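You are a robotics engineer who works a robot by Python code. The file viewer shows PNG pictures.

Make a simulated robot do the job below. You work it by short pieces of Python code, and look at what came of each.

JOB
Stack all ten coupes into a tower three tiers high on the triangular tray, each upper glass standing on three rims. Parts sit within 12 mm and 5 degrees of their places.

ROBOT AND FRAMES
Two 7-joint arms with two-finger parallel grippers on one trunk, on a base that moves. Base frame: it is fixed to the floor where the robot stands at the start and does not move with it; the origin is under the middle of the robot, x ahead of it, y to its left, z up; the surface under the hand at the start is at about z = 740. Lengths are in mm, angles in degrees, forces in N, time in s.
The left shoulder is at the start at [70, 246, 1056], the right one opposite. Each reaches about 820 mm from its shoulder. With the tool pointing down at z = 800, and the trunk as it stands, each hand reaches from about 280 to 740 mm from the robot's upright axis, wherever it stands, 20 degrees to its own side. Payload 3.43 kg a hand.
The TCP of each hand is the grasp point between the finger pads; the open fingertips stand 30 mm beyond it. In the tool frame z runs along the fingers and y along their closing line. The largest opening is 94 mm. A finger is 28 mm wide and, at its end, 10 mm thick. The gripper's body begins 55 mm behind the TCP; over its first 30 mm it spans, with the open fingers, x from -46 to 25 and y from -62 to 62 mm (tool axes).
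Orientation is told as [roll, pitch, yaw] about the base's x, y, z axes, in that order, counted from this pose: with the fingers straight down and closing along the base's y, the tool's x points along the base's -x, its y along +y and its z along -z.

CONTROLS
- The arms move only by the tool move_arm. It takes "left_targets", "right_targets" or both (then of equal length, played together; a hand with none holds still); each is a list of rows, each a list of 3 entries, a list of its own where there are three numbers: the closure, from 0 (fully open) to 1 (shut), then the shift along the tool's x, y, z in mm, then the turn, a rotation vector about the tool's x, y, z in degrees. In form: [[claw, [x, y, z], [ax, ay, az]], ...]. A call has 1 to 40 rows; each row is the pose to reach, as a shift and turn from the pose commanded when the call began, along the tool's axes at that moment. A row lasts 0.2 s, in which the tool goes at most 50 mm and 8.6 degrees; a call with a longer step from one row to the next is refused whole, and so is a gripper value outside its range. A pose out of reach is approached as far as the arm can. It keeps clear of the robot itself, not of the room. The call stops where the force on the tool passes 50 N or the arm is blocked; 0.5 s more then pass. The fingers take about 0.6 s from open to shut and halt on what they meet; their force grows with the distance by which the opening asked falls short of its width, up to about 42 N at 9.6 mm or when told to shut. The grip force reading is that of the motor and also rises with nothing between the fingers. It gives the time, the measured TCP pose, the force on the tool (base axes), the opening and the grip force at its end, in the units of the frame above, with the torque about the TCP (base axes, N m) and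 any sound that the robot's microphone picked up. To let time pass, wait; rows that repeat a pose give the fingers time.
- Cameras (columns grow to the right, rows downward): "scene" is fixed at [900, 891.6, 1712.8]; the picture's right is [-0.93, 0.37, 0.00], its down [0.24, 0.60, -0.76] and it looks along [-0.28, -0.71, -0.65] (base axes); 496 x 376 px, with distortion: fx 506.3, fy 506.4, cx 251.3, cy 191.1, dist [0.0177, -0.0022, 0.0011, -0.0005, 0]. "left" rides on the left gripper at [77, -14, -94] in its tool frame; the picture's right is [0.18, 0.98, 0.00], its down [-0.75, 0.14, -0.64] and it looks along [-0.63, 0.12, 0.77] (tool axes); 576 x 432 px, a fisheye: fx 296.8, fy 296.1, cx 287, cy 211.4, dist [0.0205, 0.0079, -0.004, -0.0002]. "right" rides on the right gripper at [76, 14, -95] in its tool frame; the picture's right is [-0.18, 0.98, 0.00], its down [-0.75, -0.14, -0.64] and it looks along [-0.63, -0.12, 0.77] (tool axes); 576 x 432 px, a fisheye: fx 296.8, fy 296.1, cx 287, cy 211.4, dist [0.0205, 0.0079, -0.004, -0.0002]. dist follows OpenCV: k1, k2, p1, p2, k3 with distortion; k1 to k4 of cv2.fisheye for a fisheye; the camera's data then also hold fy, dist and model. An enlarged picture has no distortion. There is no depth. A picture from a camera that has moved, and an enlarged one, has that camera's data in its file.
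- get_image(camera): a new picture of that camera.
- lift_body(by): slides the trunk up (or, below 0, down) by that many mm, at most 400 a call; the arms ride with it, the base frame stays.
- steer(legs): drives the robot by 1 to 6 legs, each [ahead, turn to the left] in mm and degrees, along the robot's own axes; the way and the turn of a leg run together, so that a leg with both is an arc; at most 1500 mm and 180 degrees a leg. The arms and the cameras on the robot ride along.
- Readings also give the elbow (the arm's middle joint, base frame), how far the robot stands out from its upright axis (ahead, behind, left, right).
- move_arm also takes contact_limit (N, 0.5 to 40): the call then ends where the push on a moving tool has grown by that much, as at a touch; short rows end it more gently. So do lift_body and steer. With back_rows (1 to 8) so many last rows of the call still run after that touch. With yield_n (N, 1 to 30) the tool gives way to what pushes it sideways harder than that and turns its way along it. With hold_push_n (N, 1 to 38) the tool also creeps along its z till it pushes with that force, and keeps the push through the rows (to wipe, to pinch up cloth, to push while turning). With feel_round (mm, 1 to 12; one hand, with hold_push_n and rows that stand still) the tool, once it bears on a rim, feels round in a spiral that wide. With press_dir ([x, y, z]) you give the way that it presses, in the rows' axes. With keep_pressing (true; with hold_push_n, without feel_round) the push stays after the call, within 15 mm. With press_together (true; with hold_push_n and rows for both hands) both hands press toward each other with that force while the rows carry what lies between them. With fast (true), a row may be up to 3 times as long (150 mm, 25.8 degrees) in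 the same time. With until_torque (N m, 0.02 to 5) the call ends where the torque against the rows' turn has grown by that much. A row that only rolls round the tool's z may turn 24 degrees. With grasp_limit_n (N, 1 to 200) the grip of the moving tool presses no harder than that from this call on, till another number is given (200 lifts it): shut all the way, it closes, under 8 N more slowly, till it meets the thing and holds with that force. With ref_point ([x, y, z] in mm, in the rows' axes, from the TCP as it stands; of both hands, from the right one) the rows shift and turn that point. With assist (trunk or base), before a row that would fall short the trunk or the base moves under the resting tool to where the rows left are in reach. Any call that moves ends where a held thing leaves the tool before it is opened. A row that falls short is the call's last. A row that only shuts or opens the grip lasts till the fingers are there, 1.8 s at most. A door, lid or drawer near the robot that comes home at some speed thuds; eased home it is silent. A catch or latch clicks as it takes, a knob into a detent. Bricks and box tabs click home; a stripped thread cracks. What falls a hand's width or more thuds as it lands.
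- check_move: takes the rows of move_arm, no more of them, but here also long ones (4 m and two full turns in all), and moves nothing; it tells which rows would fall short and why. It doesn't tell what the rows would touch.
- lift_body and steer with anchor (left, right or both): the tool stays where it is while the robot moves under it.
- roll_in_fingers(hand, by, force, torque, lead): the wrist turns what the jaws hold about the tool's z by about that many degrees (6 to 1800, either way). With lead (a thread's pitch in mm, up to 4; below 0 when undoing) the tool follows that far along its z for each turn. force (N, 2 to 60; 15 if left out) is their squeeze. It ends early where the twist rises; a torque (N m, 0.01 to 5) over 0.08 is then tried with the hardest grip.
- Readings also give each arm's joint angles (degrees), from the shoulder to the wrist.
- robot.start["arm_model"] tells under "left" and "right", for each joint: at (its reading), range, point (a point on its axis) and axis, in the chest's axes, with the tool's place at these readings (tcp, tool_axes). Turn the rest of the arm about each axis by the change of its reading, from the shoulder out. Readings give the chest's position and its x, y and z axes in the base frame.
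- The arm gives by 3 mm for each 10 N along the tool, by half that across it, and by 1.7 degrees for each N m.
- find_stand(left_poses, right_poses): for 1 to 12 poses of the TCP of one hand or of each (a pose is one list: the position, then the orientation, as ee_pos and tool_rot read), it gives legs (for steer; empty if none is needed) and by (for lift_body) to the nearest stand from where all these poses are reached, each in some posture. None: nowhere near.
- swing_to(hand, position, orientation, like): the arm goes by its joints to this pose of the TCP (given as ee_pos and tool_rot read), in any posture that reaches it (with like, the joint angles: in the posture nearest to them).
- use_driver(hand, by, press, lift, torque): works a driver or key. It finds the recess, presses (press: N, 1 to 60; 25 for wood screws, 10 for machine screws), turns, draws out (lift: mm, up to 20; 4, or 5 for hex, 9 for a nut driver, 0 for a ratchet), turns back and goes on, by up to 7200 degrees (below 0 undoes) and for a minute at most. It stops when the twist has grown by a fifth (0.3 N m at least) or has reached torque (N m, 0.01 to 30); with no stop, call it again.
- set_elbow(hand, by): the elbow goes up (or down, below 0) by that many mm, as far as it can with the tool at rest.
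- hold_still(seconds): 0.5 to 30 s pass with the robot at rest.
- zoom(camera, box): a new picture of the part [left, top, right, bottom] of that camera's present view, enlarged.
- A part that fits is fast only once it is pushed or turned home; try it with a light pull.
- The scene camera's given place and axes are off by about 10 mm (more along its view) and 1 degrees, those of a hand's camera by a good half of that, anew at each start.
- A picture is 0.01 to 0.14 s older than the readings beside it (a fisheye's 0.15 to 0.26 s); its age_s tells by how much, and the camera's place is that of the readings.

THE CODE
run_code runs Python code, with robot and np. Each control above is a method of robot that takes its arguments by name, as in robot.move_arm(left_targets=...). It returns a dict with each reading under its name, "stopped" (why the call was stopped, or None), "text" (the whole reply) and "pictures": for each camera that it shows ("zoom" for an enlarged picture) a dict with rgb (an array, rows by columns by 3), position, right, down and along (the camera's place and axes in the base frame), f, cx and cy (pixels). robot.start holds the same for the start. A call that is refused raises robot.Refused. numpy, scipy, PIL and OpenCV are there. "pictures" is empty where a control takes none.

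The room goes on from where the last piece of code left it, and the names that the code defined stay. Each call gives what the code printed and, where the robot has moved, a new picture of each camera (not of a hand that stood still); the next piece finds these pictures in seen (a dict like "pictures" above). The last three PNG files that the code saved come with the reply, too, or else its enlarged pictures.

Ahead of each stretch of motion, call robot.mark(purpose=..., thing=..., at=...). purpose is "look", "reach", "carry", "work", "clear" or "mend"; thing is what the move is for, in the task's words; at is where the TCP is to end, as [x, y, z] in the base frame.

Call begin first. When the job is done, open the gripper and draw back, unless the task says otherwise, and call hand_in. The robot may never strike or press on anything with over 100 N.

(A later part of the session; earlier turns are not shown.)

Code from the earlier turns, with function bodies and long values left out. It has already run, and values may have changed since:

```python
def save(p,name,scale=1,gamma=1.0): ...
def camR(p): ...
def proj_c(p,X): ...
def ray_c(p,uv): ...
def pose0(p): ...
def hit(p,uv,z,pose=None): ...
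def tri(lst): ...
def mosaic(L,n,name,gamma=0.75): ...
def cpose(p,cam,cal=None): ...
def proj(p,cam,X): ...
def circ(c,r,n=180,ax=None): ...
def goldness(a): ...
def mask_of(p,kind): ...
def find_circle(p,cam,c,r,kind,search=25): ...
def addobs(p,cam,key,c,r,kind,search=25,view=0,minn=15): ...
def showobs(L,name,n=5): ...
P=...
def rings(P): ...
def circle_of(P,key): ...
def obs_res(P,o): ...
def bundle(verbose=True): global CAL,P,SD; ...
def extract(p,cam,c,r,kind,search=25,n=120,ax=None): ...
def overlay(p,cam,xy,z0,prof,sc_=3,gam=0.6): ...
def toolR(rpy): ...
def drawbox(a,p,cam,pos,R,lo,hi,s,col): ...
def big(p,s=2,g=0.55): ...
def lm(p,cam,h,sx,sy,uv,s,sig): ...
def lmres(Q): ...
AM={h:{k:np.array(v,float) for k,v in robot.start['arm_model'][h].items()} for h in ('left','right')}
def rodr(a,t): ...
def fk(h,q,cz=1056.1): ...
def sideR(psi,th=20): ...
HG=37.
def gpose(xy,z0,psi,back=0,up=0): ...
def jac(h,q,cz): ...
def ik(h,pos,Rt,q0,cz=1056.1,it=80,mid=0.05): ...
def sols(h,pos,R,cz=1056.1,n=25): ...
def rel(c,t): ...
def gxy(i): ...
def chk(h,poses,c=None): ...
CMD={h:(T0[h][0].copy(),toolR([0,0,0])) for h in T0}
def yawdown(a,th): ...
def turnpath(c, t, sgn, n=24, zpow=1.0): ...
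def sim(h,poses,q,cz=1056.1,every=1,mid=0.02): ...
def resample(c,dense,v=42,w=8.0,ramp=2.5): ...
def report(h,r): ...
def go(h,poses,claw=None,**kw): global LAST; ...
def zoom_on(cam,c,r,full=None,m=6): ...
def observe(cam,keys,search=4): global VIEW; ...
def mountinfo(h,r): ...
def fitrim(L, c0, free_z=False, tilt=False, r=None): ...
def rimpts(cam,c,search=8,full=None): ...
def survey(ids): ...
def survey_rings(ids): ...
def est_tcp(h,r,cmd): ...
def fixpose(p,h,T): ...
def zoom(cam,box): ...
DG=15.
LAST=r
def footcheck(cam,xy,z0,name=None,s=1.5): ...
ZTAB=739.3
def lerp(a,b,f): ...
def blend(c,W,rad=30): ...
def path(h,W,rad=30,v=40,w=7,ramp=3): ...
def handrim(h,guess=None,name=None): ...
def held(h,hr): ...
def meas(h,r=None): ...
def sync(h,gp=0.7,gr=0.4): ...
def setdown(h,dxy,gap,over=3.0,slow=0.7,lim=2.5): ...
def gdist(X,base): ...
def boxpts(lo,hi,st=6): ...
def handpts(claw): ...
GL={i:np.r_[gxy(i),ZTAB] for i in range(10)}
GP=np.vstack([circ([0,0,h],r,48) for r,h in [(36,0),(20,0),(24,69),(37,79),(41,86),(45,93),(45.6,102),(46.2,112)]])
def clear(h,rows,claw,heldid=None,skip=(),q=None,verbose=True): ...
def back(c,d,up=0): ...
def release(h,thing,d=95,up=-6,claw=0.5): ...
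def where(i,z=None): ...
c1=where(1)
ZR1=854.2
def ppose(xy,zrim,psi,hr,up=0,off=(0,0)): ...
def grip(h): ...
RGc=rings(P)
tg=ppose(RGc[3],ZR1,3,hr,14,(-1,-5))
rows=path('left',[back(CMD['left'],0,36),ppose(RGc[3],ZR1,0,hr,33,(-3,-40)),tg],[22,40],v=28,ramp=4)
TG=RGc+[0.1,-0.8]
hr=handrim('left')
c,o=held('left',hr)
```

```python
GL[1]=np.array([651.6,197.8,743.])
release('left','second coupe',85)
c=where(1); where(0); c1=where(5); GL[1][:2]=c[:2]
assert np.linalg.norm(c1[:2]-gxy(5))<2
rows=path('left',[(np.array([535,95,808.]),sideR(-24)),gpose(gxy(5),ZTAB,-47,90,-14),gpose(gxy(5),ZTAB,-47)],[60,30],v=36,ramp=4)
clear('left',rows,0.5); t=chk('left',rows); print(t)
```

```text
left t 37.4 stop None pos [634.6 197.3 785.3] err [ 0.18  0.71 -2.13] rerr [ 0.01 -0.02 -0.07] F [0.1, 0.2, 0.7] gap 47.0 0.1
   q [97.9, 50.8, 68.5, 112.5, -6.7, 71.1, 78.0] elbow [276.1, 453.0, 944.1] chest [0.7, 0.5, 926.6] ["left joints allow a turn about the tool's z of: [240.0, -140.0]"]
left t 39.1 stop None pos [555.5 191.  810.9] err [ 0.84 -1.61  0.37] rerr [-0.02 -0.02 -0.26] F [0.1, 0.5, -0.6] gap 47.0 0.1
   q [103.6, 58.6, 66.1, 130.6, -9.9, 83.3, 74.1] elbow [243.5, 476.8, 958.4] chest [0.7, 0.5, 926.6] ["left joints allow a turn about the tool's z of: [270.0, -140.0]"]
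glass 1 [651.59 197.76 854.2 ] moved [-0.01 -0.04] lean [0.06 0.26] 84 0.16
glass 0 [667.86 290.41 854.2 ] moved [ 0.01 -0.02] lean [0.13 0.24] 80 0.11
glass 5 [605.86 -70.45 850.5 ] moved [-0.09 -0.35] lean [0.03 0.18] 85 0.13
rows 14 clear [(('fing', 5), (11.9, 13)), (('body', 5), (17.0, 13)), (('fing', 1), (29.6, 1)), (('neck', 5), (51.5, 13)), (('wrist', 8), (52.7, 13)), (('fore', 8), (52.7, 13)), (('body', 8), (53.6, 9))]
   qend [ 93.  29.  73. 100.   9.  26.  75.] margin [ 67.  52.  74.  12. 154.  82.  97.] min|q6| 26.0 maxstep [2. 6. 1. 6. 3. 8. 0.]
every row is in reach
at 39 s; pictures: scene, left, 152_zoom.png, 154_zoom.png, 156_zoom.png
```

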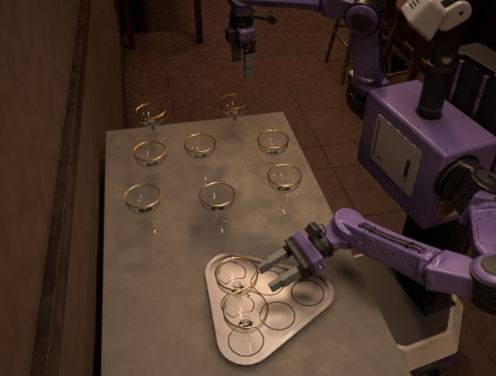

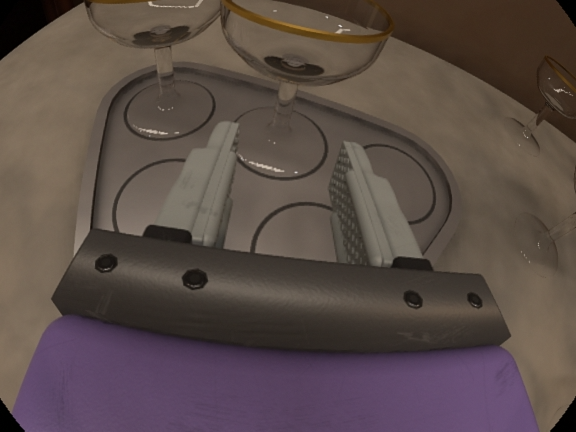

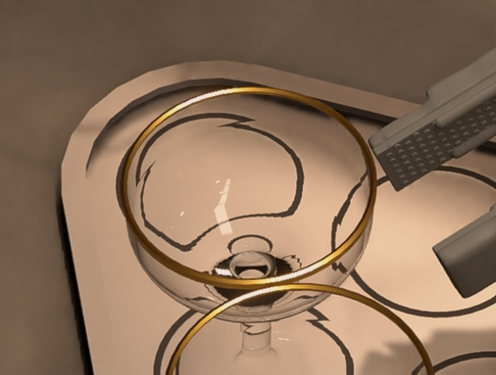

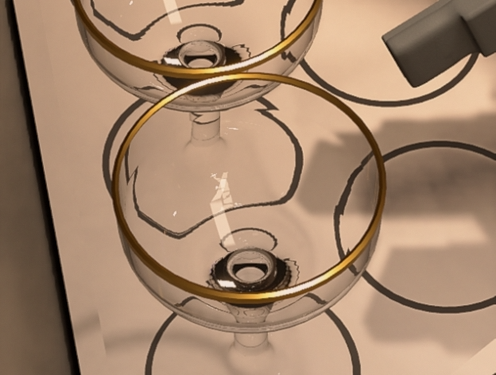

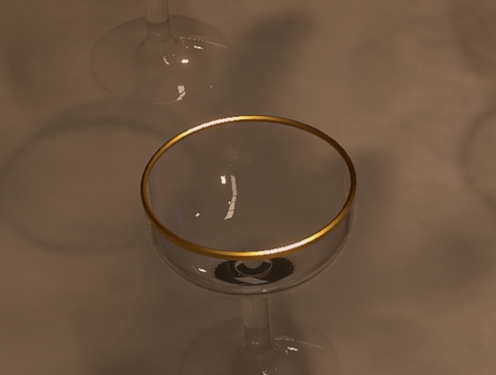

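```python
def reach_and_grip(h,i,rows,thing):
    robot.mark(purpose='reach',thing=thing,at=rows[-1][0].tolist())
    r=go(h,rows); sync(h); assert r['stopped'] is None
    hr=handrim(h); assert hr is not None and 8<hr[0][0]<19 and abs(hr[0][1])<4.5 and 64<hr[0][2]<73, 'stem not centred'
    assert grip(h)
    return handrim(h)
def carry(h,i,W,rad,thing,at,v=28,minclear=6):
    rows=path(h,W,rad,v=v,w=6,ramp=4); clear(h,rows,1,i); t=chk(h,rows); print(t); assert t=='every row is in reach'
    assert clear.min>=minclear, clear.min
    robot.mark(purpose='carry',thing=thing,at=at[0].tolist())
    r=go(h,rows); sync(h); assert r['stopped'] is None
    hr=handrim(h); c,o=held(h,hr); return hr,c,o
def clear(h,rows,claw,heldid=None,skip=(),q=None,verbose=True,cz=None):
    cz=cz or LAST['chest position'][2]; qs=sim(h,rows,q if q is not None else LAST[h+'_joint angles'],cz,0); F,B=handpts(claw); best={}
    for k,((p,R),q) in enumerate(zip(rows,qs)):
        pts=fk(h,q,cz)[2]; f=np.linspace(0,1,12)[:,None]
        parts={'fing':(p+F@R.T,0),'body':(p+B@R.T,0),'neck':(p-R[:,2]*(130+60*f),40),'wrist':(pts[5:6],62),'fore':(pts[5]+(pts[3]-pts[5])*f[1:],62),'upper':(pts[3]+(pts[1]-pts[3])*f,70)}
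        if heldid is not None: parts['held']=(p+R[:,2]*DG-[0,0,HG]+GP,0)
        for n,(X,rad) in parts.items():
            for i,b in GL.items():
                if i==heldid or i in skip: continue
                d=gdist(X,b).min()-rad
                if d<best.get((n,i),(60,))[0]: best[n,i]=(round(float(d),1),k)
    lo,hi=AM[h]['range'].T; Q=np.array(qs); clear.min=min([v[0] for v in best.values()]+[60])
    if verbose: print('rows',len(rows),'clear',sorted(best.items(),key=lambda x:x[1])[:8]); print('   qend',Q[-1].round(0),'margin',np.minimum(Q-lo,hi-Q).min(0).round(0),'min|q6|',np.abs(Q[:,5]).min().round(0),'maxstep',np.abs(np.diff(Q,axis=0)).max(0).round(0))
    return qs[-1]
hr=reach_and_grip('left',5,rows,'third coupe')
TG=RGc.copy()
hr,c,o=carry('left',5,[back(CMD['left'],0,36),ppose(TG[0],ZR1,-12,hr,32,(-7,-35)),ppose(TG[0],ZR1,-6,hr,14,(-1,-4))],[22,30],'third coupe to the last back ring',ppose(TG[0],ZR1,-6,hr)); print(TG[0])
```

```text
left t 42.3 stop None pos [597.4 -60.  782. ] err [ 1.07 -0.2   0.57] rerr [0.22 0.06 0.28] F [-0.2, 0.1, 1.0] gap 47.0 0.1
   q [94.9, 28.6, 71.7, 99.5, 8.3, 25.8, 77.6] elbow [336.5, 359.5, 937.4] chest [0.7, 0.4, 926.6] ["left joints allow a turn about the tool's z of: [210.0, -190.0]"]
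handrim (level frame: ahead,left,up from TCP) [15.23 -1.42 69.52] lean [-0.18  0.17] n 119 rms 0.16
left t 44.9 stop None pos [597.9 -60.2 781.5] err [ 0.83  0.16 -0.16] rerr [0.17 0.02 0.19] F [-1.0, 0.2, 0.7] gap 11.8 15.5
   q [94.8, 28.5, 71.7, 99.3, 8.3, 25.8, 77.6] elbow [337.8, 362.2, 939.7] chest [0.7, 0.5, 926.6] ["left joints allow a turn about the tool's z of: [210.0, -190.0]"]
handrim (level frame: ahead,left,up from TCP) [12.83 -0.27 69.71] lean [-0.12  0.06] n 122 rms 0.17
rows 12 clear [(('held', 1), (10.0, 11)), (('body', 1), (38.1, 11)), (('fing', 1), (42.7, 11)), (('wrist', 8), (52.0, 0)), (('body', 8), (59.6, 1))]
   qend [101.  40.  68. 112.  -4.  72.  79.] margin [ 68.  52.  75.  32. 150.  92.  93.] min|q6| 26.0 maxstep [3. 2. 1. 3. 3. 7. 1.]
every row is in reach
left t 47.7 stop None pos [620.  100.  796.3] err [-0.69  0.46 -2.19] rerr [ 0.17 -0.02 -0.03] F [-0.3, 0.0, -2.0] gap 11.7 20.4
   q [102.6, 39.0, 65.6, 112.1, -3.6, 71.2, 80.9] elbow [311.8, 404.6, 966.6] chest [1.0, 0.4, 926.6] ["left joints allow a turn about the tool's z of: [200.0, -150.0]"]
handrim (level frame: ahead,left,up from TCP) [13.29 -0.62 69.43] lean [-0.37  0.4 ] n 115 rms 0.12
rim by hand [633.31  97.81 866.12] by scene at that z (array([632.34,  98.12, 866.12]), array([0., 0.]), np.float64(0.12888196590952325)) 83
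   free (array([632.34,  98.17, 866.12]), array([-0.11,  0.37]), np.float64(0.09757966525605472))
[634.43 101.92]
at 48 s; pictures: scene, left, 167_zoom.png
```

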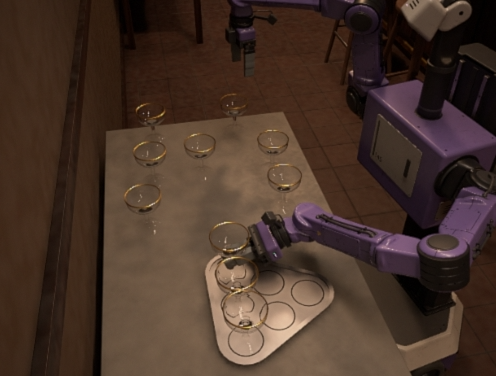

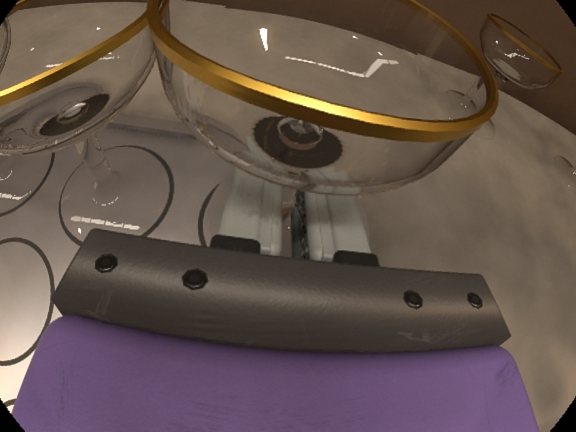

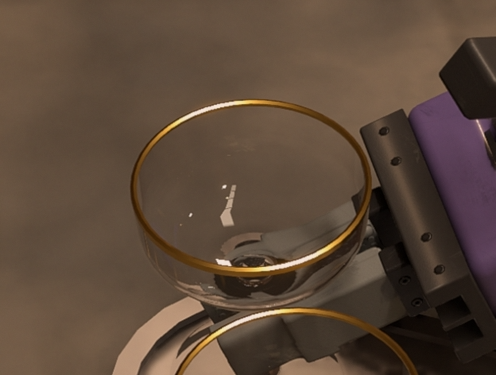

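```python
def place(h,i,tg,zrim,c,o,**kw):
    s=fitrim([o],c)[0] if len(o[2])>25 else c
    cur=0.7*s[:2]+0.3*c[:2]
    r=setdown(h,np.array(tg)-cur,c[2]-zrim,**kw)
    hr=handrim(h); c,o=held(h,hr); GL[i]=np.r_[c[:2],zrim-111.2]; cc=where(i)
    if cc is not None: GL[i][:2]=cc[:2]
    print('off target',GL[i][:2]-tg,'z',round(c[2]-zrim,1))
    return r['stopped'] is not None and abs(c[2]-zrim)<2.5 and np.linalg.norm(GL[i][:2]-tg)<4
ok=place('left',5,TG[0],ZR1,c,o); print(ok); where(1)
def plan(c,W,rad=30,v=36): return resample(c,blend(c,W,rad),v,7,4)
for cz in (1056,1100):
  print('==== trunk',cz)
  c0=back(CMD['left'],85,-6); q=LAST['left_joint angles']
  for z in np.linspace(926,cz,8): q,_=ik('left',*c0,q,z,15,.02)
  print(q.round(0))
  for ps in (-45,-60):
    rows=plan(c0,[gpose(gxy(8),ZTAB,ps,60,-10),gpose(gxy(8),ZTAB,ps)]); q2=clear('left',rows,.5,q=q,cz=cz); print(fk('left',q2,cz)[2][[3,5]])
```

```text
left t 50.7 stop stopped in row 12 (left hand): the force on the tool changed by as much as was asked; the commanded pose now lies on the row's line, as far along as the tool got pos [622.4 104.9 784.6] err [0.32 1.11 2.54] rerr [ 0.05  0.09 -0.02] F [0.0, 0.5, -0.5] gap 11.7 20.4
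   q [101.3, 39.4, 64.9, 111.5, -5.3, 70.2, 82.2] elbow [307.0, 408.9, 963.8] chest [0.7, 0.5, 926.6] ["left joints allow a turn about the tool's z of: [190.0, -150.0]", "stopped in row 12 (left hand): the force on the tool changed by as much as was asked; the commanded pose now lies on the row's line, as far along as the tool got"]
handrim (level frame: ahead,left,up from TCP) [12.93 -0.3  69.93] lean [-0.53 -0.1 ] n 120 rms 0.16
rim by hand [635.27 103.27 854.49] by scene at that z (array([634.86, 103.72, 854.49]), array([0., 0.]), np.float64(0.10941818372409398)) 84
   free (array([634.86, 103.75, 854.49]), array([-0.07,  0.21]), np.float64(0.09806973777760489))
glass 5 [634.79 103.45 854.2 ] moved [-0.47  0.18] lean [-0.04  0.23] 85 0.11
off target [0.37 1.53] z 0.3
True
glass 1 [651.58 197.72 854.2 ] moved [-0.01 -0.03] lean [0.05 0.32] 64 0.15
==== trunk 1056
[ 89.  41.  57. 120. -30.  83.  89.]
rows 12 clear [(('fing', 8), (11.9, 11)), (('body', 8), (17.0, 11)), (('fing', 5), (30.3, 0)), (('neck', 8), (51.5, 11)), (('fing', 1), (56.1, 0))]
   qend [ 78.  28.  60. 124. -39.  65.  86.] margin [ 81.  51.  87.  10. 120.  81.  83.] min|q6| 65.0 maxstep [1. 4. 2. 4. 3. 3. 1.]
[[329.28 359.04 987.25]
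 [276.13  58.96 846.29]]
rows 13 clear [(('fing', 8), (11.9, 12)), (('body', 8), (17.0, 12)), (('fing', 5), (29.9, 0)), (('neck', 8), (51.5, 12)), (('fing', 1), (55.2, 0))]
   qend [ 80.  34.  60. 121. -38.  38.  95.] margin [ 81.  57.  87.  13. 121.  82.  76.] min|q6| 38.0 maxstep [1. 4. 2. 4. 2. 6. 1.]
[[317.35 388.59 999.03]
 [316.05  89.56 846.3 ]]
==== trunk 1100
[ 84.  38.  56. 114. -35.  83.  94.]
rows 12 clear [(('fing', 8), (11.9, 11)), (('body', 8), (17.0, 11)), (('fing', 5), (30.3, 0)), (('neck', 8), (51.5, 11)), (('fing', 1), (56.1, 0))]
   qend [ 73.  26.  58. 117. -45.  64.  90.] margin [ 87.  49.  89.  16. 113.  81.  79.] min|q6| 64.0 maxstep [1. 4. 2. 4. 3. 3. 1.]
[[ 324.47  350.77 1005.21]
 [ 276.13   58.96  846.29]]
rows 13 clear [(('fing', 8), (11.9, 12)), (('body', 8), (17.0, 12)), (('fing', 5), (29.9, 0)), (('neck', 8), (51.5, 12)), (('fing', 1), (55.2, 0))]
   qend [ 75.  32.  58. 115. -48.  38. 102.] margin [ 87.  55.  89.  19. 111.  82.  69.] min|q6| 38.0 maxstep [1. 4. 2. 4. 3. 6. 2.]
[[ 316.73  377.55 1018.97]
 [ 316.06   89.56  846.3 ]]
at 51 s; pictures: scene, left, 172_zoom.png, 174_zoom.png, 176_zoom.png
```

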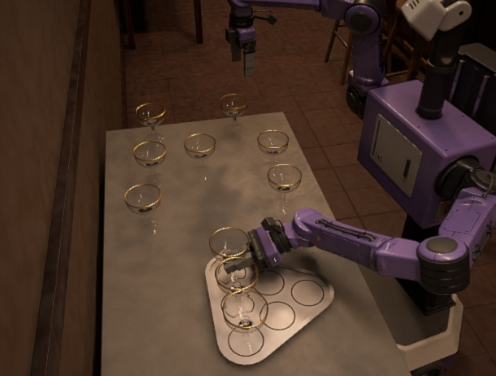

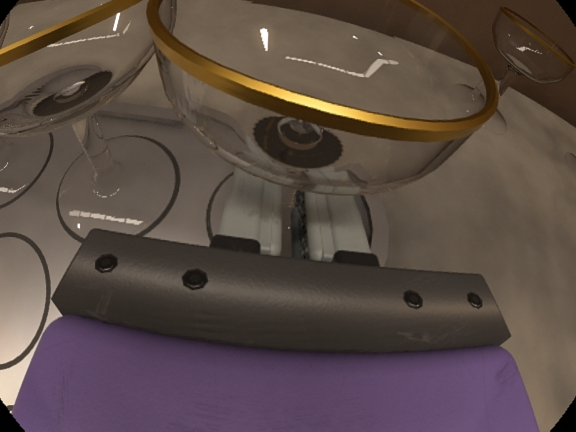

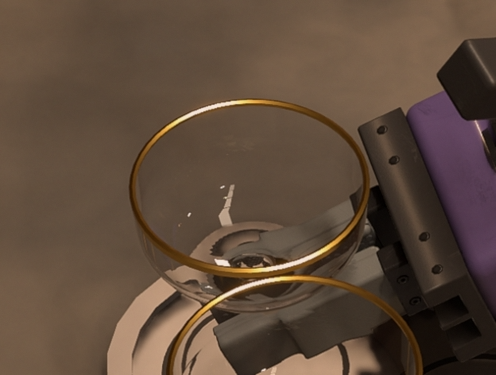

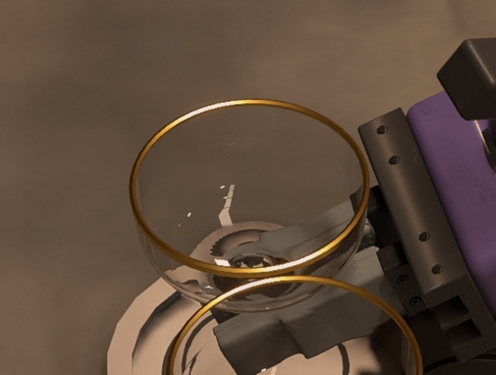

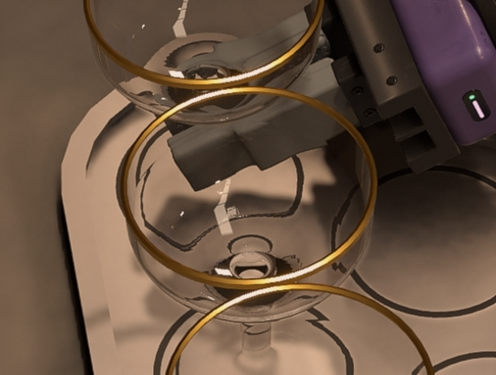

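```python
release('left','third coupe',85); where(5); where(1); where(0)
robot.mark(purpose='reach',thing='fourth coupe',at=gpose(gxy(8),ZTAB,-58)[0].tolist())
r=robot.lift_body(by=150,anchor='both'); LAST=r; report('left',r); report('right',r); sync('left',1,.6)
survey([2,3,4,6,7,8,9])
rows=path('left',[(np.array([450,75,805.]),sideR(-36)),gpose(gxy(8),ZTAB,-58,75,-12),gpose(gxy(8),ZTAB,-58)],[60,28],v=34,ramp=4)
clear('left',rows,.5); print(chk('left',rows))
```

```text
left t 51.6 stop None pos [622.6 104.8 784.2] err [ 0.23 -0.27 -0.37] rerr [ 0.02  0.07 -0.02] F [0.3, -0.7, -0.2] gap 47.2 0.0
   q [101.2, 39.4, 65.0, 111.4, -5.2, 70.1, 82.2] elbow [307.0, 408.9, 963.8] chest [0.7, 0.5, 926.6] ["left joints allow a turn about the tool's z of: [190.0, -150.0]"]
left t 53.6 stop None pos [543.  112.9 808.9] err [ 0.05 -0.47  1.21] rerr [ 0.02  0.07 -0.02] F [0.2, -0.2, 0.0] gap 47.2 0.1
   q [107.7, 46.8, 62.6, 129.7, -8.1, 82.0, 79.4] elbow [280.5, 439.3, 978.7] chest [0.7, 0.5, 926.6] ["left joints allow a turn about the tool's z of: [210.0, -160.0]"]
glass 5 [634.95 103.52 854.2 ] moved [0.15 0.07] lean [0.1  0.15] 85 0.11
glass 1 [651.58 197.68 854.2 ] moved [-0.01 -0.08] lean [0.2 0.4] 79 0.28
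glass 0 [667.85 290.42 854.2 ] moved [ 0.01 -0.01] lean [0.14 0.22] 78 0.11
left t 56.4 stop None pos [543.6 113.4 807.6] err [ 0.55  0.04 -0.75] rerr [ 0.02  0.05 -0.02] F [-0.3, 0.3, 0.1] gap 47.2 0.1
   q [89.2, 38.5, 54.0, 117.3, -31.3, 83.2, 93.3] elbow [310.3, 407.0, 1054.7] chest [0.2, 0.0, 1075.4] []
right t 56.4 stop None pos [ 394.9 -434.1 1020.9] err [ 0.1 -0.2 -1.4] rerr [0.  0.  0.1] F [0.5, 0.2, 0.7] gap 94.0 0.0
   q [161.6, -10.8, -40.5, 112.3, 43.0, -73.2, -28.1] elbow [180.5, -213.0, 1340.7] chest [0.2, 0.0, 1075.4] []
g 2 [ 0.08 -0.04] 85 0.12
g 3 [ 0.04 -0.17] 73 0.16
g 4 [ 0.12 -0.2 ] 40 0.2
g 6 [ 0.01 -0.32] 85 0.15
g 7 [ 0.1 -0. ] 73 0.18
g 8 [-0.03 -0.03] 79 0.13
g 9 [ 0.05 -0.14] 83 0.14
rows 14 clear [(('fing', 8), (11.9, 13)), (('body', 8), (17.0, 13)), (('fing', 5), (30.2, 0)), (('neck', 8), (51.5, 13)), (('fing', 1), (54.6, 0))]
   qend [ 79.  32.  58. 119. -43.  42.  97.] margin [ 81.  55.  89.  12. 115.  82.  74.] min|q6| 42.0 maxstep [2. 5. 2. 4. 3. 6. 1.]
every row is in reach
at 56 s; pictures: scene, left, 192_zoom.png, 193_zoom.png, 194_zoom.png
```

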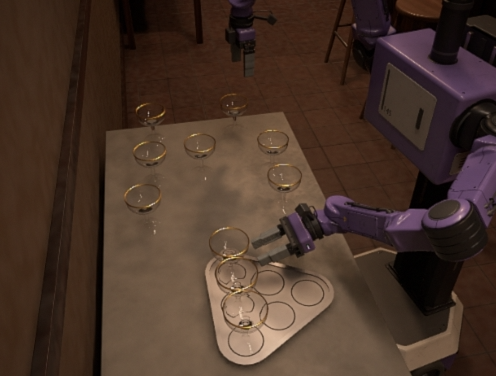

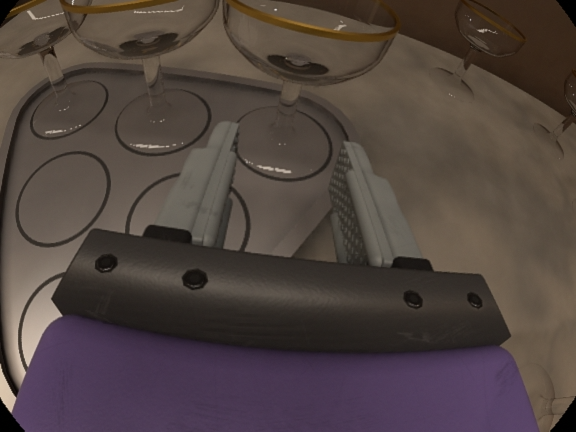

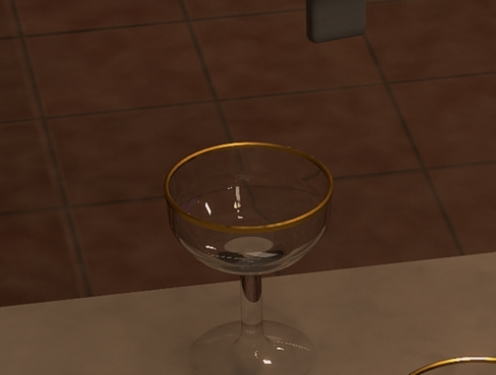

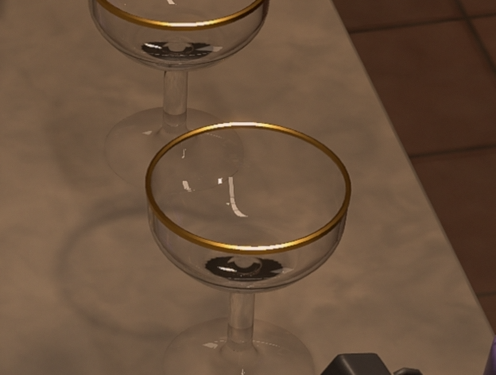

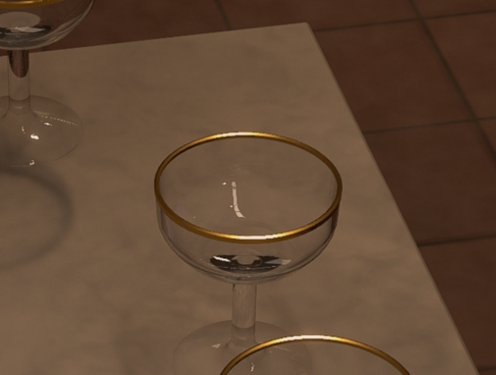

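```python
hr=reach_and_grip('left',8,rows,'fourth coupe')
hr,c,o=carry('left',8,[back(CMD['left'],0,36),ppose(TG[1],ZR1,-33,hr,32,(-55,0)),ppose(TG[1],ZR1,-28,hr,15,(-6,1))],[22,45],'fourth coupe to the middle row',ppose(TG[1],ZR1,-28,hr)); print(TG[1])
```

```text
left t 59.5 stop None pos [405.9 -65.4 782.5] err [ 1.04 -0.01  1.07] rerr [-0.08 -0.25  0.07] F [-0.5, -0.4, 0.7] gap 47.2 0.0
   q [85.0, 28.3, 51.9, 119.1, -45.9, 46.1, 104.1] elbow [332.1, 358.5, 1033.0] chest [0.3, -0.1, 1075.3] ["left joints allow a turn about the tool's z of: [180.0, -220.0]"]
handrim (level frame: ahead,left,up from TCP) [15.71 -1.38 67.39] lean [0.14 0.1 ] n 112 rms 0.15
left t 62.1 stop None pos [405.7 -65.6 782.6] err [ 0.08 -0.15  0.65] rerr [-0.05  0.04  0.06] F [-1.6, 0.1, -0.4] gap 11.9 17.0
   q [85.0, 28.3, 51.9, 119.2, -45.7, 46.1, 104.2] elbow [332.1, 358.5, 1033.0] chest [0.4, -0.1, 1075.2] ["left joints allow a turn about the tool's z of: [180.0, -220.0]"]
handrim (level frame: ahead,left,up from TCP) [15.11 -0.3  67.79] lean [ 0.14 -0.  ] n 107 rms 0.15
rows 16 clear [(('held', 5), (10.9, 15)), (('held', 1), (12.0, 15)), (('fing', 1), (44.5, 15)), (('fing', 5), (47.4, 15))]
   qend [ 84.  62.  59. 117. -42.  37. 106.] margin [ 81.  52.  88.  15. 119. 118.  66.] min|q6| 34.0 maxstep [2. 5. 1. 3. 3. 2. 2.]
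every row is in reach
left t 65.9 stop None pos [541.4 172.3 802.3] err [-0.06  0.22  0.89] rerr [0.03 0.21 0.01] F [0.5, 0.3, -0.7] gap 11.9 17.0
   q [94.2, 58.9, 47.2, 117.4, -45.0, 40.1, 113.1] elbow [241.7, 483.5, 1069.6] chest [0.4, 0.0, 1075.3] ["left joints allow a turn about the tool's z of: [300.0, -140.0]"]
handrim (level frame: ahead,left,up from TCP) [15.27 -0.45 67.83] lean [-0.17 -0.08] n 115 rms 0.17
rim by hand [554.61 164.55 869.44] by scene at that z (array([553.86, 164.72, 869.44]), array([0., 0.]), np.float64(0.18912812877786603)) 82
   free (array([553.95, 164.86, 869.44]), array([0.44, 0.42]), np.float64(0.10064304177885364))
[560.66 163.71]
at 66 s; pictures: scene, left, 205_zoom.png
```

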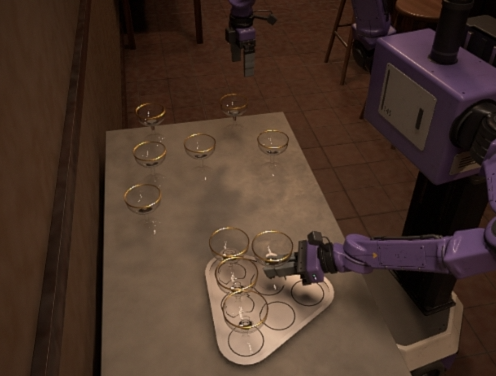

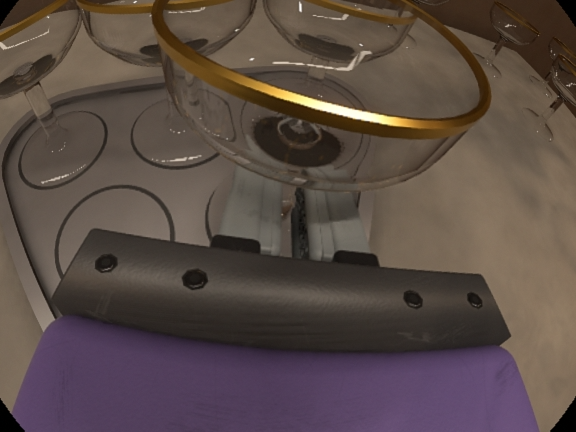

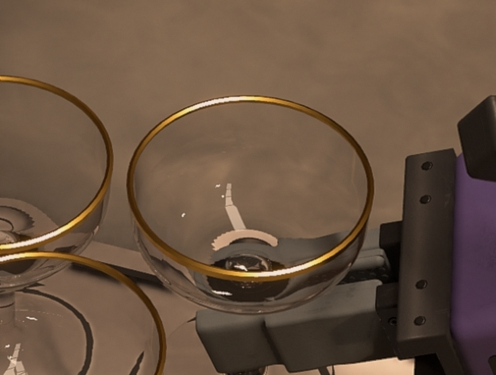

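```python
ok=place('left',8,TG[1]+[-0.6,0],ZR1,c,o); assert ok
release('left','fourth coupe',85)
for i in (8,5,1): where(i)
where(9)
rows=path('left',[(np.array([410,60,805.]),sideR(-48)),gpose(gxy(9),ZTAB,-64,85,-14),gpose(gxy(9),ZTAB,-64)],[70,28],v=40,ramp=4)
clear('left',rows,.5); print(chk('left',rows))
print(hit(seen['scene'],[[366,110]],900,cpose(seen['scene'],'scene')))
```

```text
left t 68.6 stop stopped in row 11 (left hand): the force on the tool changed by as much as was asked; the commanded pose now lies on the row's line, as far along as the tool got pos [546.5 170.6 787.4] err [-0.66 -0.61  4.26] rerr [-0.09 -0.29  0.21] F [1.2, -0.3, 0.5] gap 11.9 17.0
   q [90.8, 56.9, 48.4, 114.2, -48.5, 41.1, 115.8] elbow [244.5, 475.9, 1059.9] chest [0.1, 0.0, 1075.3] ["left joints allow a turn about the tool's z of: [310.0, -140.0]", "stopped in row 11 (left hand): the force on the tool changed by as much as was asked; the commanded pose now lies on the row's line, as far along as the tool got"]
handrim (level frame: ahead,left,up from TCP) [15.1  -0.39 67.87] lean [ 0.04 -0.18] n 116 rms 0.18
rim by hand [559.44 163.64 854.2 ] by scene at that z (array([558.96, 164.84, 854.2 ]), array([0., 0.]), np.float64(0.10627315444883463)) 81
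   free (array([558.95, 164.85, 854.2 ]), array([-0.13,  0.21]), np.float64(0.09338121209832512))
glass 8 [558.96 164.82 854.2 ] moved [-0.48  1.18] lean [-0.13  0.23] 81 0.11
off target [-1.1   1.11] z 0.0
left t 69.6 stop None pos [546.1 170.4 786. ] err [-0.3  -0.57 -0.32] rerr [-0.05 -0.2   0.14] F [0.0, 0.2, -0.8] gap 47.1 0.1
   q [90.8, 56.8, 48.4, 114.3, -48.5, 41.3, 115.7] elbow [248.1, 474.6, 1060.9] chest [0.3, 0.0, 1075.3] ["left joints allow a turn about the tool's z of: [310.0, -140.0]"]
left t 71.5 stop None pos [477.3 207.2 810. ] err [ 1.45 -1.21  0.62] rerr [-0.05 -0.2   0.04] F [0.9, 0.3, 0.8] gap 47.1 0.1
   q [95.8, 75.3, 42.6, 129.2, -51.9, 37.6, 109.5] elbow [166.4, 520.6, 1065.6] chest [0.2, 0.1, 1075.3] ["left joints allow a turn about the tool's z of: [330.0, -70.0]"]
glass 8 [558.98 164.75 854.2 ] moved [ 0.02 -0.07] lean [-0.09  0.05] 81 0.11
glass 5 [634.95 103.52 854.2 ] moved [0.15 0.07] lean [0.11 0.16] 86 0.12
glass 1 [651.59 197.7  854.2 ] moved [-0.   -0.06] lean [0.14 0.23] 80 0.14
glass 9 [ 373.44 -243.33  850.5 ] moved [-0.04 -0.32] lean [0.04 0.22] 84 0.15
rows 16 clear [(('fing', 9), (11.9, 15)), (('body', 9), (17.0, 15)), (('fing', 8), (21.7, 2)), (('neck', 9), (51.5, 15))]
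   qend [ 71.   4.  66. 100. -28.  44.  86.] margin [ 75.  27.  81.  11. 112. 111.  63.] min|q6| 38.0 maxstep [2. 7. 2. 7. 3. 3. 3.]
every row is in reach
[[  83.81 -214.36  900.  ]]
at 72 s; pictures: scene, left, 218_zoom.png, 220_zoom.png, 222_zoom.png
```

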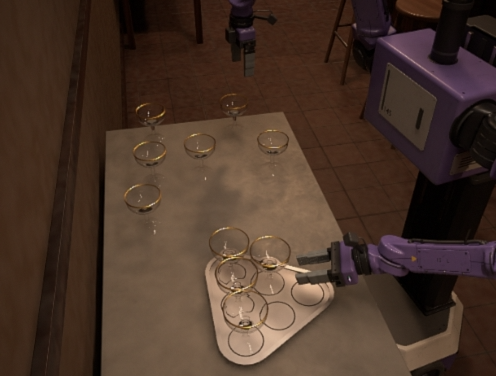

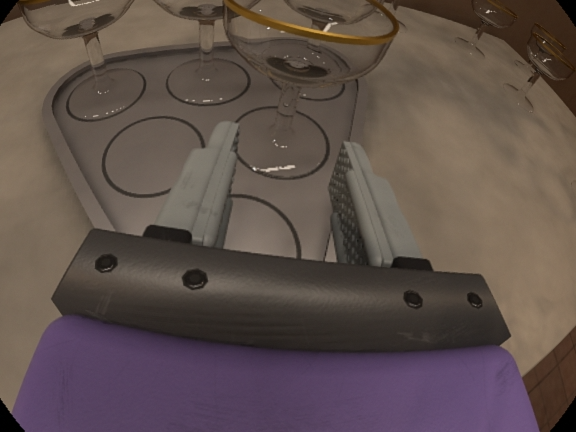

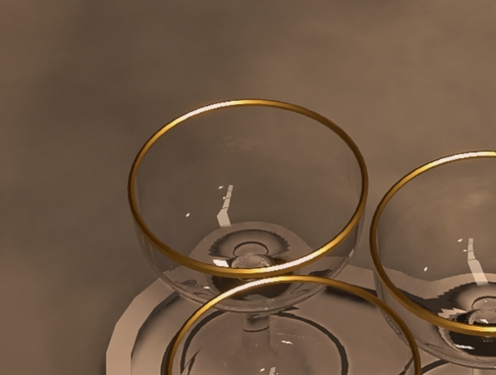

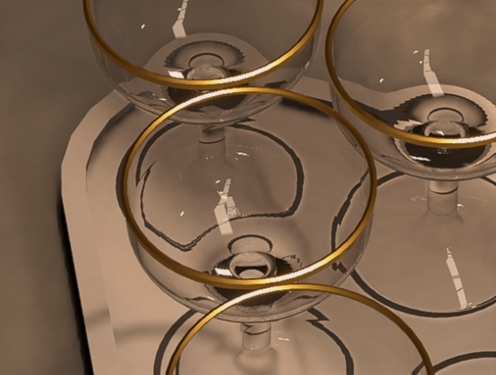

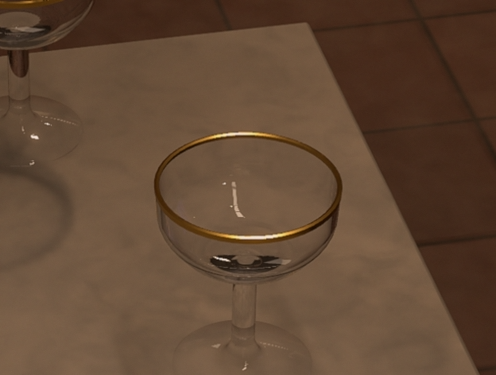

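```python
hr=reach_and_grip('left',9,rows,'fifth coupe')
W=[back(CMD['left'],0,38),ppose([432,200],ZR1,-42,hr,36),ppose(TG[4],ZR1,-32,hr,32,(-62,32)),ppose(TG[4],ZR1,-30,hr,15,(-6,4.5))]
hr,c,o=carry('left',9,W,[22,70,35],'fifth coupe to the middle row',ppose(TG[4],ZR1,-30,hr),v=32); print(TG[4])
```

```text
left t 75.2 stop None pos [ 364.6 -230.8  783.8] err [-2.7  -0.46  2.37] rerr [-0.23  0.23 -0.25] F [-0.1, 0.6, -0.1] gap 47.1 0.1
   q [78.1, 0.2, 60.6, 100.3, -30.3, 46.6, 95.1] elbow [351.7, 220.0, 1001.4] chest [0.2, -0.2, 1075.3] ["left joints allow a turn about the tool's z of: [80.0, -200.0]"]
handrim (level frame: ahead,left,up from TCP) [17.21  1.9  66.37] lean [-0.03 -0.45] n 112 rms 0.16
left t 77.5 stop None pos [ 365.  -230.5  783.3] err [-0.43  0.25  0.6 ] rerr [-0.02  0.16 -0.05] F [0.4, -0.5, 0.2] gap 11.8 17.0
   q [78.2, 0.2, 60.6, 100.3, -30.0, 46.5, 95.0] elbow [351.0, 220.3, 1001.7] chest [0.3, -0.2, 1075.3] ["left joints allow a turn about the tool's z of: [80.0, -200.0]"]
handrim (level frame: ahead,left,up from TCP) [16.74 -0.53 67.43] lean [-0.17 -0.33] n 112 rms 0.14
rows 25 clear [(('held', 8), (9.5, 24)), (('held', 0), (10.9, 24)), (('held', 1), (15.2, 24)), (('fing', 0), (43.3, 24)), (('fing', 8), (44.8, 24)), (('fing', 1), (50.9, 24))]
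   qend [ 80.  75.  65. 110. -69.  16. 140.] margin [ 89.  24.  82.   7.  73. 113.  16.] min|q6| 12.0 maxstep [ 2.  7.  2.  5. 11.  5. 13.]
every row is in reach
left t 82.9 stop None pos [557.7 273.9 803.4] err [0.64 2.08 1.63] rerr [ 0.03 -0.02 -0.01] F [0.0, -0.3, -2.1] gap 11.8 17.2
   q [95.5, 72.5, 47.7, 109.7, -73.8, 20.6, 145.8] elbow [177.6, 517.2, 1066.1] chest [0.5, 0.1, 1075.1] ["left joints allow a turn about the tool's z of: [330.0, -30.0]"]
handrim (level frame: ahead,left,up from TCP) [17.21 -0.55 67.07] lean [0.01 0.22] n 65 rms 0.12
rim by hand [572.12 264.24 870.06] by scene at that z (array([571.24, 266.09, 870.06]), array([0., 0.]), np.float64(0.13673114543772122)) 79
   free (array([571.26, 266.12, 870.06]), array([0.07, 0.27]), np.float64(0.12334768615537144))
[577.29 258.49]
at 83 s; pictures: scene, left, 233_zoom.png
```

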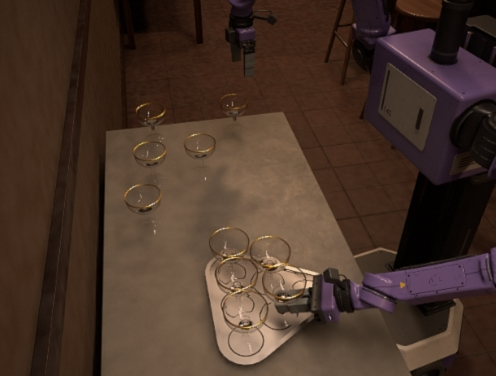

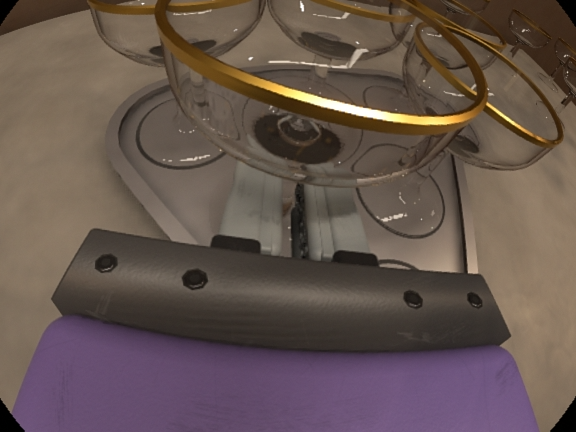

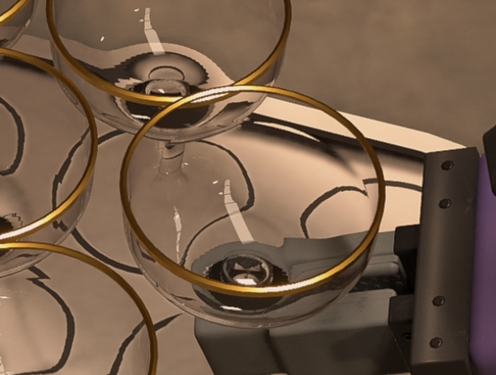

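```python
e=(CMD['left'][0]+[5,-6,-18],CMD['left'][1]); t=chk('left',[e,back(e,85,-4)]); print(t); sim('left',[e,back(e,85,-4)],LAST['left_joint angles'],1075)
assert t=='every row is in reach'
ok=place('left',9,[576.7,259.2],ZR1,c,o); assert ok
release('left','fifth coupe',85)
for i in (9,8,0,1): where(i)
where(6)
rows=path('left',[(np.array([432,185,815.]),sideR(-36)),(np.array([450,-60,812.]),sideR(-44)),gpose(gxy(6),ZTAB,-46,90,-14),gpose(gxy(6),ZTAB,-46)],[60,80,28],v=42,ramp=4)
clear('left',rows,.5); print(chk('left',rows))
```

```text
every row is in reach
0 [562. 267. 785.] [ 92.  69.  49. 107. -75.  24. 146.] 0.0 elb [ 195.  509. 1060.]
1 [493. 307. 810.] [ 96.  90.  47. 120. -90.  14. 155.] 0.0 elb [  94.  536. 1057.]
left t 85.6 stop stopped in row 11 (left hand): the force on the tool changed by as much as was asked; the commanded pose now lies on the row's line, as far along as the tool got pos [562.3 269.3 787.8] err [-0.34  2.6   4.05] rerr [-0.04  0.03 -0.17] F [0.5, -0.5, -1.0] gap 11.8 17.6
   q [92.8, 69.1, 47.8, 106.9, -75.9, 23.8, 147.2] elbow [192.2, 507.5, 1062.2] chest [0.1, 0.1, 1075.0] ["left joints allow a turn about the tool's z of: [330.0, -30.0]", "stopped in row 11 (left hand): the force on the tool changed by as much as was asked; the commanded pose now lies on the row's line, as far along as the tool got"]
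handrim (level frame: ahead,left,up from TCP) [16.81 -0.44 67.48] lean [-0.07  0.07] n 75 rms 0.22
rim by hand [576.67 260.   854.43] by scene at that z (array([576.7 , 261.35, 854.43]), array([0., 0.]), np.float64(0.12042436300358259)) 74
   free (array([576.7 , 261.36, 854.43]), array([-0.05,  0.21]), np.float64(0.11314037329395009))
glass 9 [576.68 261.18 854.2 ] moved [0.02 1.18] lean [-0.11  0.23] 69 0.12
off target [-0.02  1.98] z 0.2
left t 86.2 stop None pos [562.6 267.7 786.8] err [ 0.24 -1.11 -0.16] rerr [-0.03  0.03 -0.02] F [0.3, 0.2, 0.5] gap 46.6 0.1
   q [92.8, 69.0, 47.8, 107.0, -75.6, 24.0, 146.9] elbow [192.2, 507.5, 1062.2] chest [0.2, 0.1, 1075.0] ["left joints allow a turn about the tool's z of: [330.0, -30.0]"]
left t 87.9 stop None pos [494.3 307.2 811.7] err [ 1.07 -1.64  1.69] rerr [ 0.03 -0.    0.07] F [-0.7, 1.0, 0.5] gap 46.6 0.2
   q [97.2, 89.7, 46.2, 119.4, -89.3, 14.2, 154.5] elbow [96.3, 535.9, 1057.1] chest [0.1, 0.1, 1075.1] ["left joints allow a turn about the tool's z of: [330.0, -20.0]"]
glass 9 [576.67 261.19 854.2 ] moved [-0.02  0.01] lean [0.08 0.21] 76 0.13
glass 8 [558.97 164.73 854.2 ] moved [ 0.02 -0.09] lean [-0.11 -0.01] 81 0.1
glass 0 [667.87 290.4  854.2 ] moved [ 0.02 -0.03] lean [0.18 0.17] 72 0.12
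glass 1 [651.6  197.71 854.2 ] moved [ 0.01 -0.05] lean [0.14 0.25] 79 0.14
glass 6 [ 578.75 -304.84  850.5 ] moved [-0.04 -0.53] lean [0.   0.22] 87 0.16
rows 20 clear [(('fing', 6), (11.9, 19)), (('body', 6), (17.0, 19)), (('fing', 9), (23.1, 2)), (('fing', 8), (36.1, 5)), (('neck', 6), (51.5, 19))]
   qend [ 67. -21.  75.  43. -13.  25.  88.] margin [ 73.   2.  72.   9.  76. 107.  19.] min|q6| 14.0 maxstep [ 3. 10.  3. 13.  9.  8. 12.]
every row is in reach
at 88 s; pictures: scene, left, 249_zoom.png, 251_zoom.png, 253_zoom.png
```

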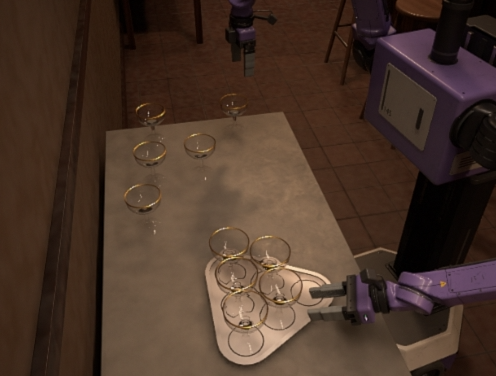

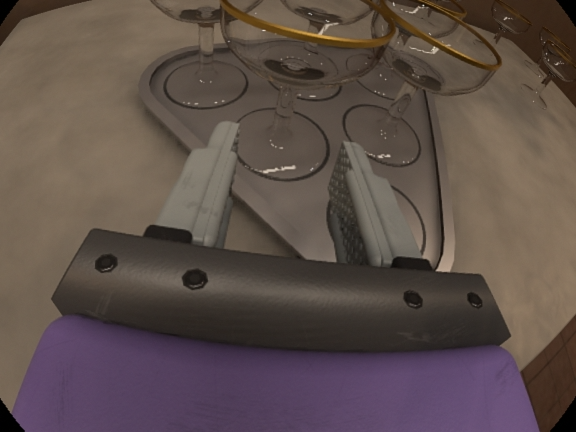

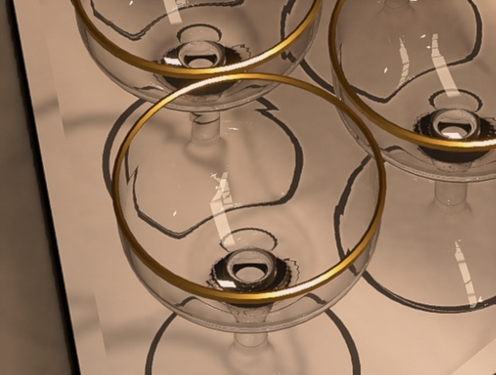

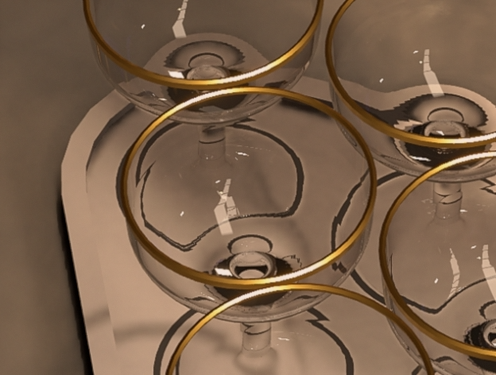

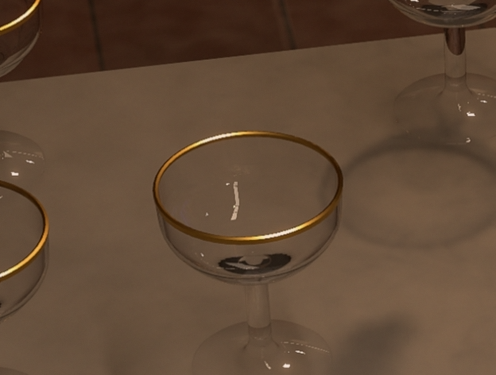

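```python
q0=np.array(LAST['right_joint angles']); cz=1075.2; CMD['right']=meas('right')
def jlin(h,q0,q1,show=True):
    F,B=handpts(0); p0=fk(h,q0,cz)[0]; p1=fk(h,q1,cz)[0]; u=(p1-p0)/np.linalg.norm(p1-p0); dev=0; zmin=1e9; Lp=0; pp=p0
    for f in np.linspace(0,1,11):
        p,R,pts,_=fk(h,q0+(q1-q0)*f,cz); X=p+np.vstack([F,B])@R.T; s=np.clip((p-p0)@u,0,np.linalg.norm(p1-p0)); dev=max(dev,np.linalg.norm(p-p0-u*s)); zmin=min(zmin,X[:,2].min()); Lp+=np.linalg.norm(p-pp); pp=p
        if show: print('  ',p.round(0),R[:,2],'elb',pts[3].round(0),'wr',pts[5].round(0))
    print('  dev',round(dev),'zmin',round(zmin),'len',round(Lp))
for pos,ps,th in (([490,-335,950],15,25),([490,-320,950],8,35)):
    for ql in ([100,75,55,130,-10,55,85],[125,60,25,130,0,60,100]):
        q1,e=ik('right',np.array(pos,float),sideR(ps,th),ql,cz,40,0.0); print(pos,ps,th,q1.round(0),round(e,1)); jlin('right',q0,q1)
```

```text
[490, -335, 950] 15 25 [105. 105.  68. 136.  38.  32.  32.] 0.0
   [ 395. -434. 1021.] [ 0.  0. -1.] elb [ 181. -210. 1342.] wr [ 395. -434. 1211.]
   [ 411. -383.  927.] [-0.02  0.2  -0.98] elb [ 211. -264. 1329.] wr [ 416. -420. 1114.]
   [ 414. -316.  859.] [-0.02  0.38 -0.92] elb [ 233. -317. 1306.] wr [ 418. -389. 1035.]
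   [ 412. -246.  822.] [ 0.01  0.55 -0.83] elb [ 246. -367. 1273.] wr [ 410. -350.  980.]
   [ 415. -184.  813.] [ 0.09  0.68 -0.73] elb [ 248. -413. 1234.] wr [ 398. -314.  951.]
   [ 426. -142.  827.] [ 0.2   0.76 -0.61] elb [ 237. -453. 1193.] wr [ 387. -287.  943.]
   [ 446. -126.  854.] [ 0.35  0.79 -0.51] elb [ 214. -487. 1152.] wr [ 380. -275.  951.]
   [ 471. -141.  885.] [ 0.51  0.74 -0.43] elb [ 179. -513. 1115.] wr [ 374. -282.  967.]
   [ 492. -185.  913.] [ 0.67  0.63 -0.39] elb [ 135. -530. 1084.] wr [ 365. -305.  987.]
   [ 501. -253.  934.] [ 0.8   0.46 -0.39] elb [  82. -537. 1063.] wr [ 349. -340. 1009.]
   [ 490. -335.  950.] [ 0.88  0.23 -0.42] elb [  26. -533. 1052.] wr [ 324. -380. 1030.]
  dev 238 zmin 753 len 682
[490, -335, 950] 15 25 [169.  34. -55. 143.   4.  -2. 106.] 436.2
   [ 395. -434. 1021.] [ 0.  0. -1.] elb [ 181. -210. 1342.] wr [ 395. -434. 1211.]
   [ 379. -455.  997.] [ 0.02  0.01 -1.  ] elb [ 178. -234. 1345.] wr [ 374. -456. 1187.]
   [ 361. -471.  972.] [ 0.04  0.01 -1.  ] elb [ 174. -257. 1347.] wr [ 353. -473. 1162.]
   [ 342. -483.  945.] [ 0.06  0.01 -1.  ] elb [ 170. -280. 1347.] wr [ 331. -485. 1135.]
   [ 323. -489.  918.] [ 0.07  0.02 -1.  ] elb [ 165. -304. 1344.] wr [ 310. -492. 1108.]
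   [ 304. -491.  891.] [ 0.08  0.02 -1.  ] elb [ 159. -326. 1340.] wr [ 289. -495. 1080.]
   [ 286. -487.  864.] [ 0.09  0.03 -1.  ] elb [ 154. -348. 1335.] wr [ 269. -492. 1054.]
   [ 269. -478.  839.] [ 0.1   0.03 -0.99] elb [ 148. -370. 1327.] wr [ 249. -485. 1028.]
   [ 253. -465.  816.] [ 0.11  0.05 -0.99] elb [ 142. -391. 1317.] wr [ 231. -474. 1005.]
   [ 239. -448.  795.] [ 0.13  0.06 -0.99] elb [ 136. -411. 1306.] wr [ 214. -459.  983.]
   [ 226. -427.  778.] [ 0.15  0.07 -0.99] elb [ 130. -429. 1294.] wr [ 198. -441.  965.]
  dev 61 zmin 743 len 328
[490, -320, 950] 8 35 [116.  98.  61. 138.  34.  55.  33.] 0.0
   [ 395. -434. 1021.] [ 0.  0. -1.] elb [ 181. -210. 1342.] wr [ 395. -434. 1211.]
   [ 418. -390.  935.] [ 0.02  0.16 -0.99] elb [ 205. -261. 1332.] wr [ 413. -421. 1122.]
   [ 429. -332.  871.] [ 0.06  0.32 -0.95] elb [ 224. -311. 1313.] wr [ 417. -392. 1051.]
   [ 435. -269.  832.] [ 0.13  0.45 -0.88] elb [ 236. -359. 1287.] wr [ 411. -355. 1000.]
   [ 442. -212.  820.] [ 0.21  0.55 -0.8 ] elb [ 239. -403. 1254.] wr [ 402. -318.  973.]
   [ 454. -172.  829.] [ 0.33  0.61 -0.72] elb [ 232. -442. 1217.] wr [ 392. -288.  965.]
   [ 471. -153.  852.] [ 0.45  0.62 -0.64] elb [ 215. -476. 1179.] wr [ 384. -271.  974.]
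   [ 488. -162.  881.] [ 0.58  0.57 -0.58] elb [ 189. -503. 1142.] wr [ 377. -269.  991.]
   [ 502. -195.  910.] [ 0.7   0.46 -0.55] elb [ 154. -523. 1107.] wr [ 369. -282. 1014.]
   [ 504. -251.  933.] [ 0.78  0.3  -0.55] elb [ 111. -534. 1078.] wr [ 356. -308. 1037.]
   [ 490. -320.  950.] [ 0.81  0.11 -0.57] elb [  62. -537. 1056.] wr [ 336. -342. 1059.]
  dev 195 zmin 761 len 610
[490, -320, 950] 8 35 [169.  38. -16. 139.  -6.  22. 129.] 75.8
   [ 395. -434. 1021.] [ 0.  0. -1.] elb [ 181. -210. 1342.] wr [ 395. -434. 1211.]
   [ 397. -439.  992.] [ 0.04  0.   -1.  ] elb [ 179. -234. 1345.] wr [ 389. -440. 1182.]
   [ 400. -441.  964.] [ 0.09  0.   -1.  ] elb [ 176. -258. 1346.] wr [ 382. -441. 1154.]
   [ 404. -438.  940.] [ 0.15  0.   -0.99] elb [ 173. -282. 1345.] wr [ 376. -438. 1127.]
   [ 409. -430.  918.] [ 0.21  0.01 -0.98] elb [ 169. -306. 1342.] wr [ 369. -432. 1104.]
   [ 416. -419.  900.] [ 0.28  0.02 -0.96] elb [ 165. -329. 1338.] wr [ 362. -422. 1082.]
   [ 425. -403.  887.] [ 0.36  0.03 -0.93] elb [ 161. -351. 1331.] wr [ 356. -409. 1064.]
   [ 434. -385.  880.] [ 0.45  0.05 -0.89] elb [ 156. -373. 1323.] wr [ 349. -394. 1049.]
   [ 445. -364.  878.] [ 0.54  0.07 -0.84] elb [ 151. -394. 1313.] wr [ 342. -377. 1037.]
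   [ 455. -342.  883.] [ 0.63  0.09 -0.77] elb [ 145. -414. 1301.] wr [ 335. -360. 1029.]
   [ 464. -320.  894.] [ 0.72  0.11 -0.68] elb [ 140. -433. 1288.] wr [ 327. -342. 1024.]
  dev 72 zmin 828 len 247
at 88 s; pictures: none, as the robot has not moved
```

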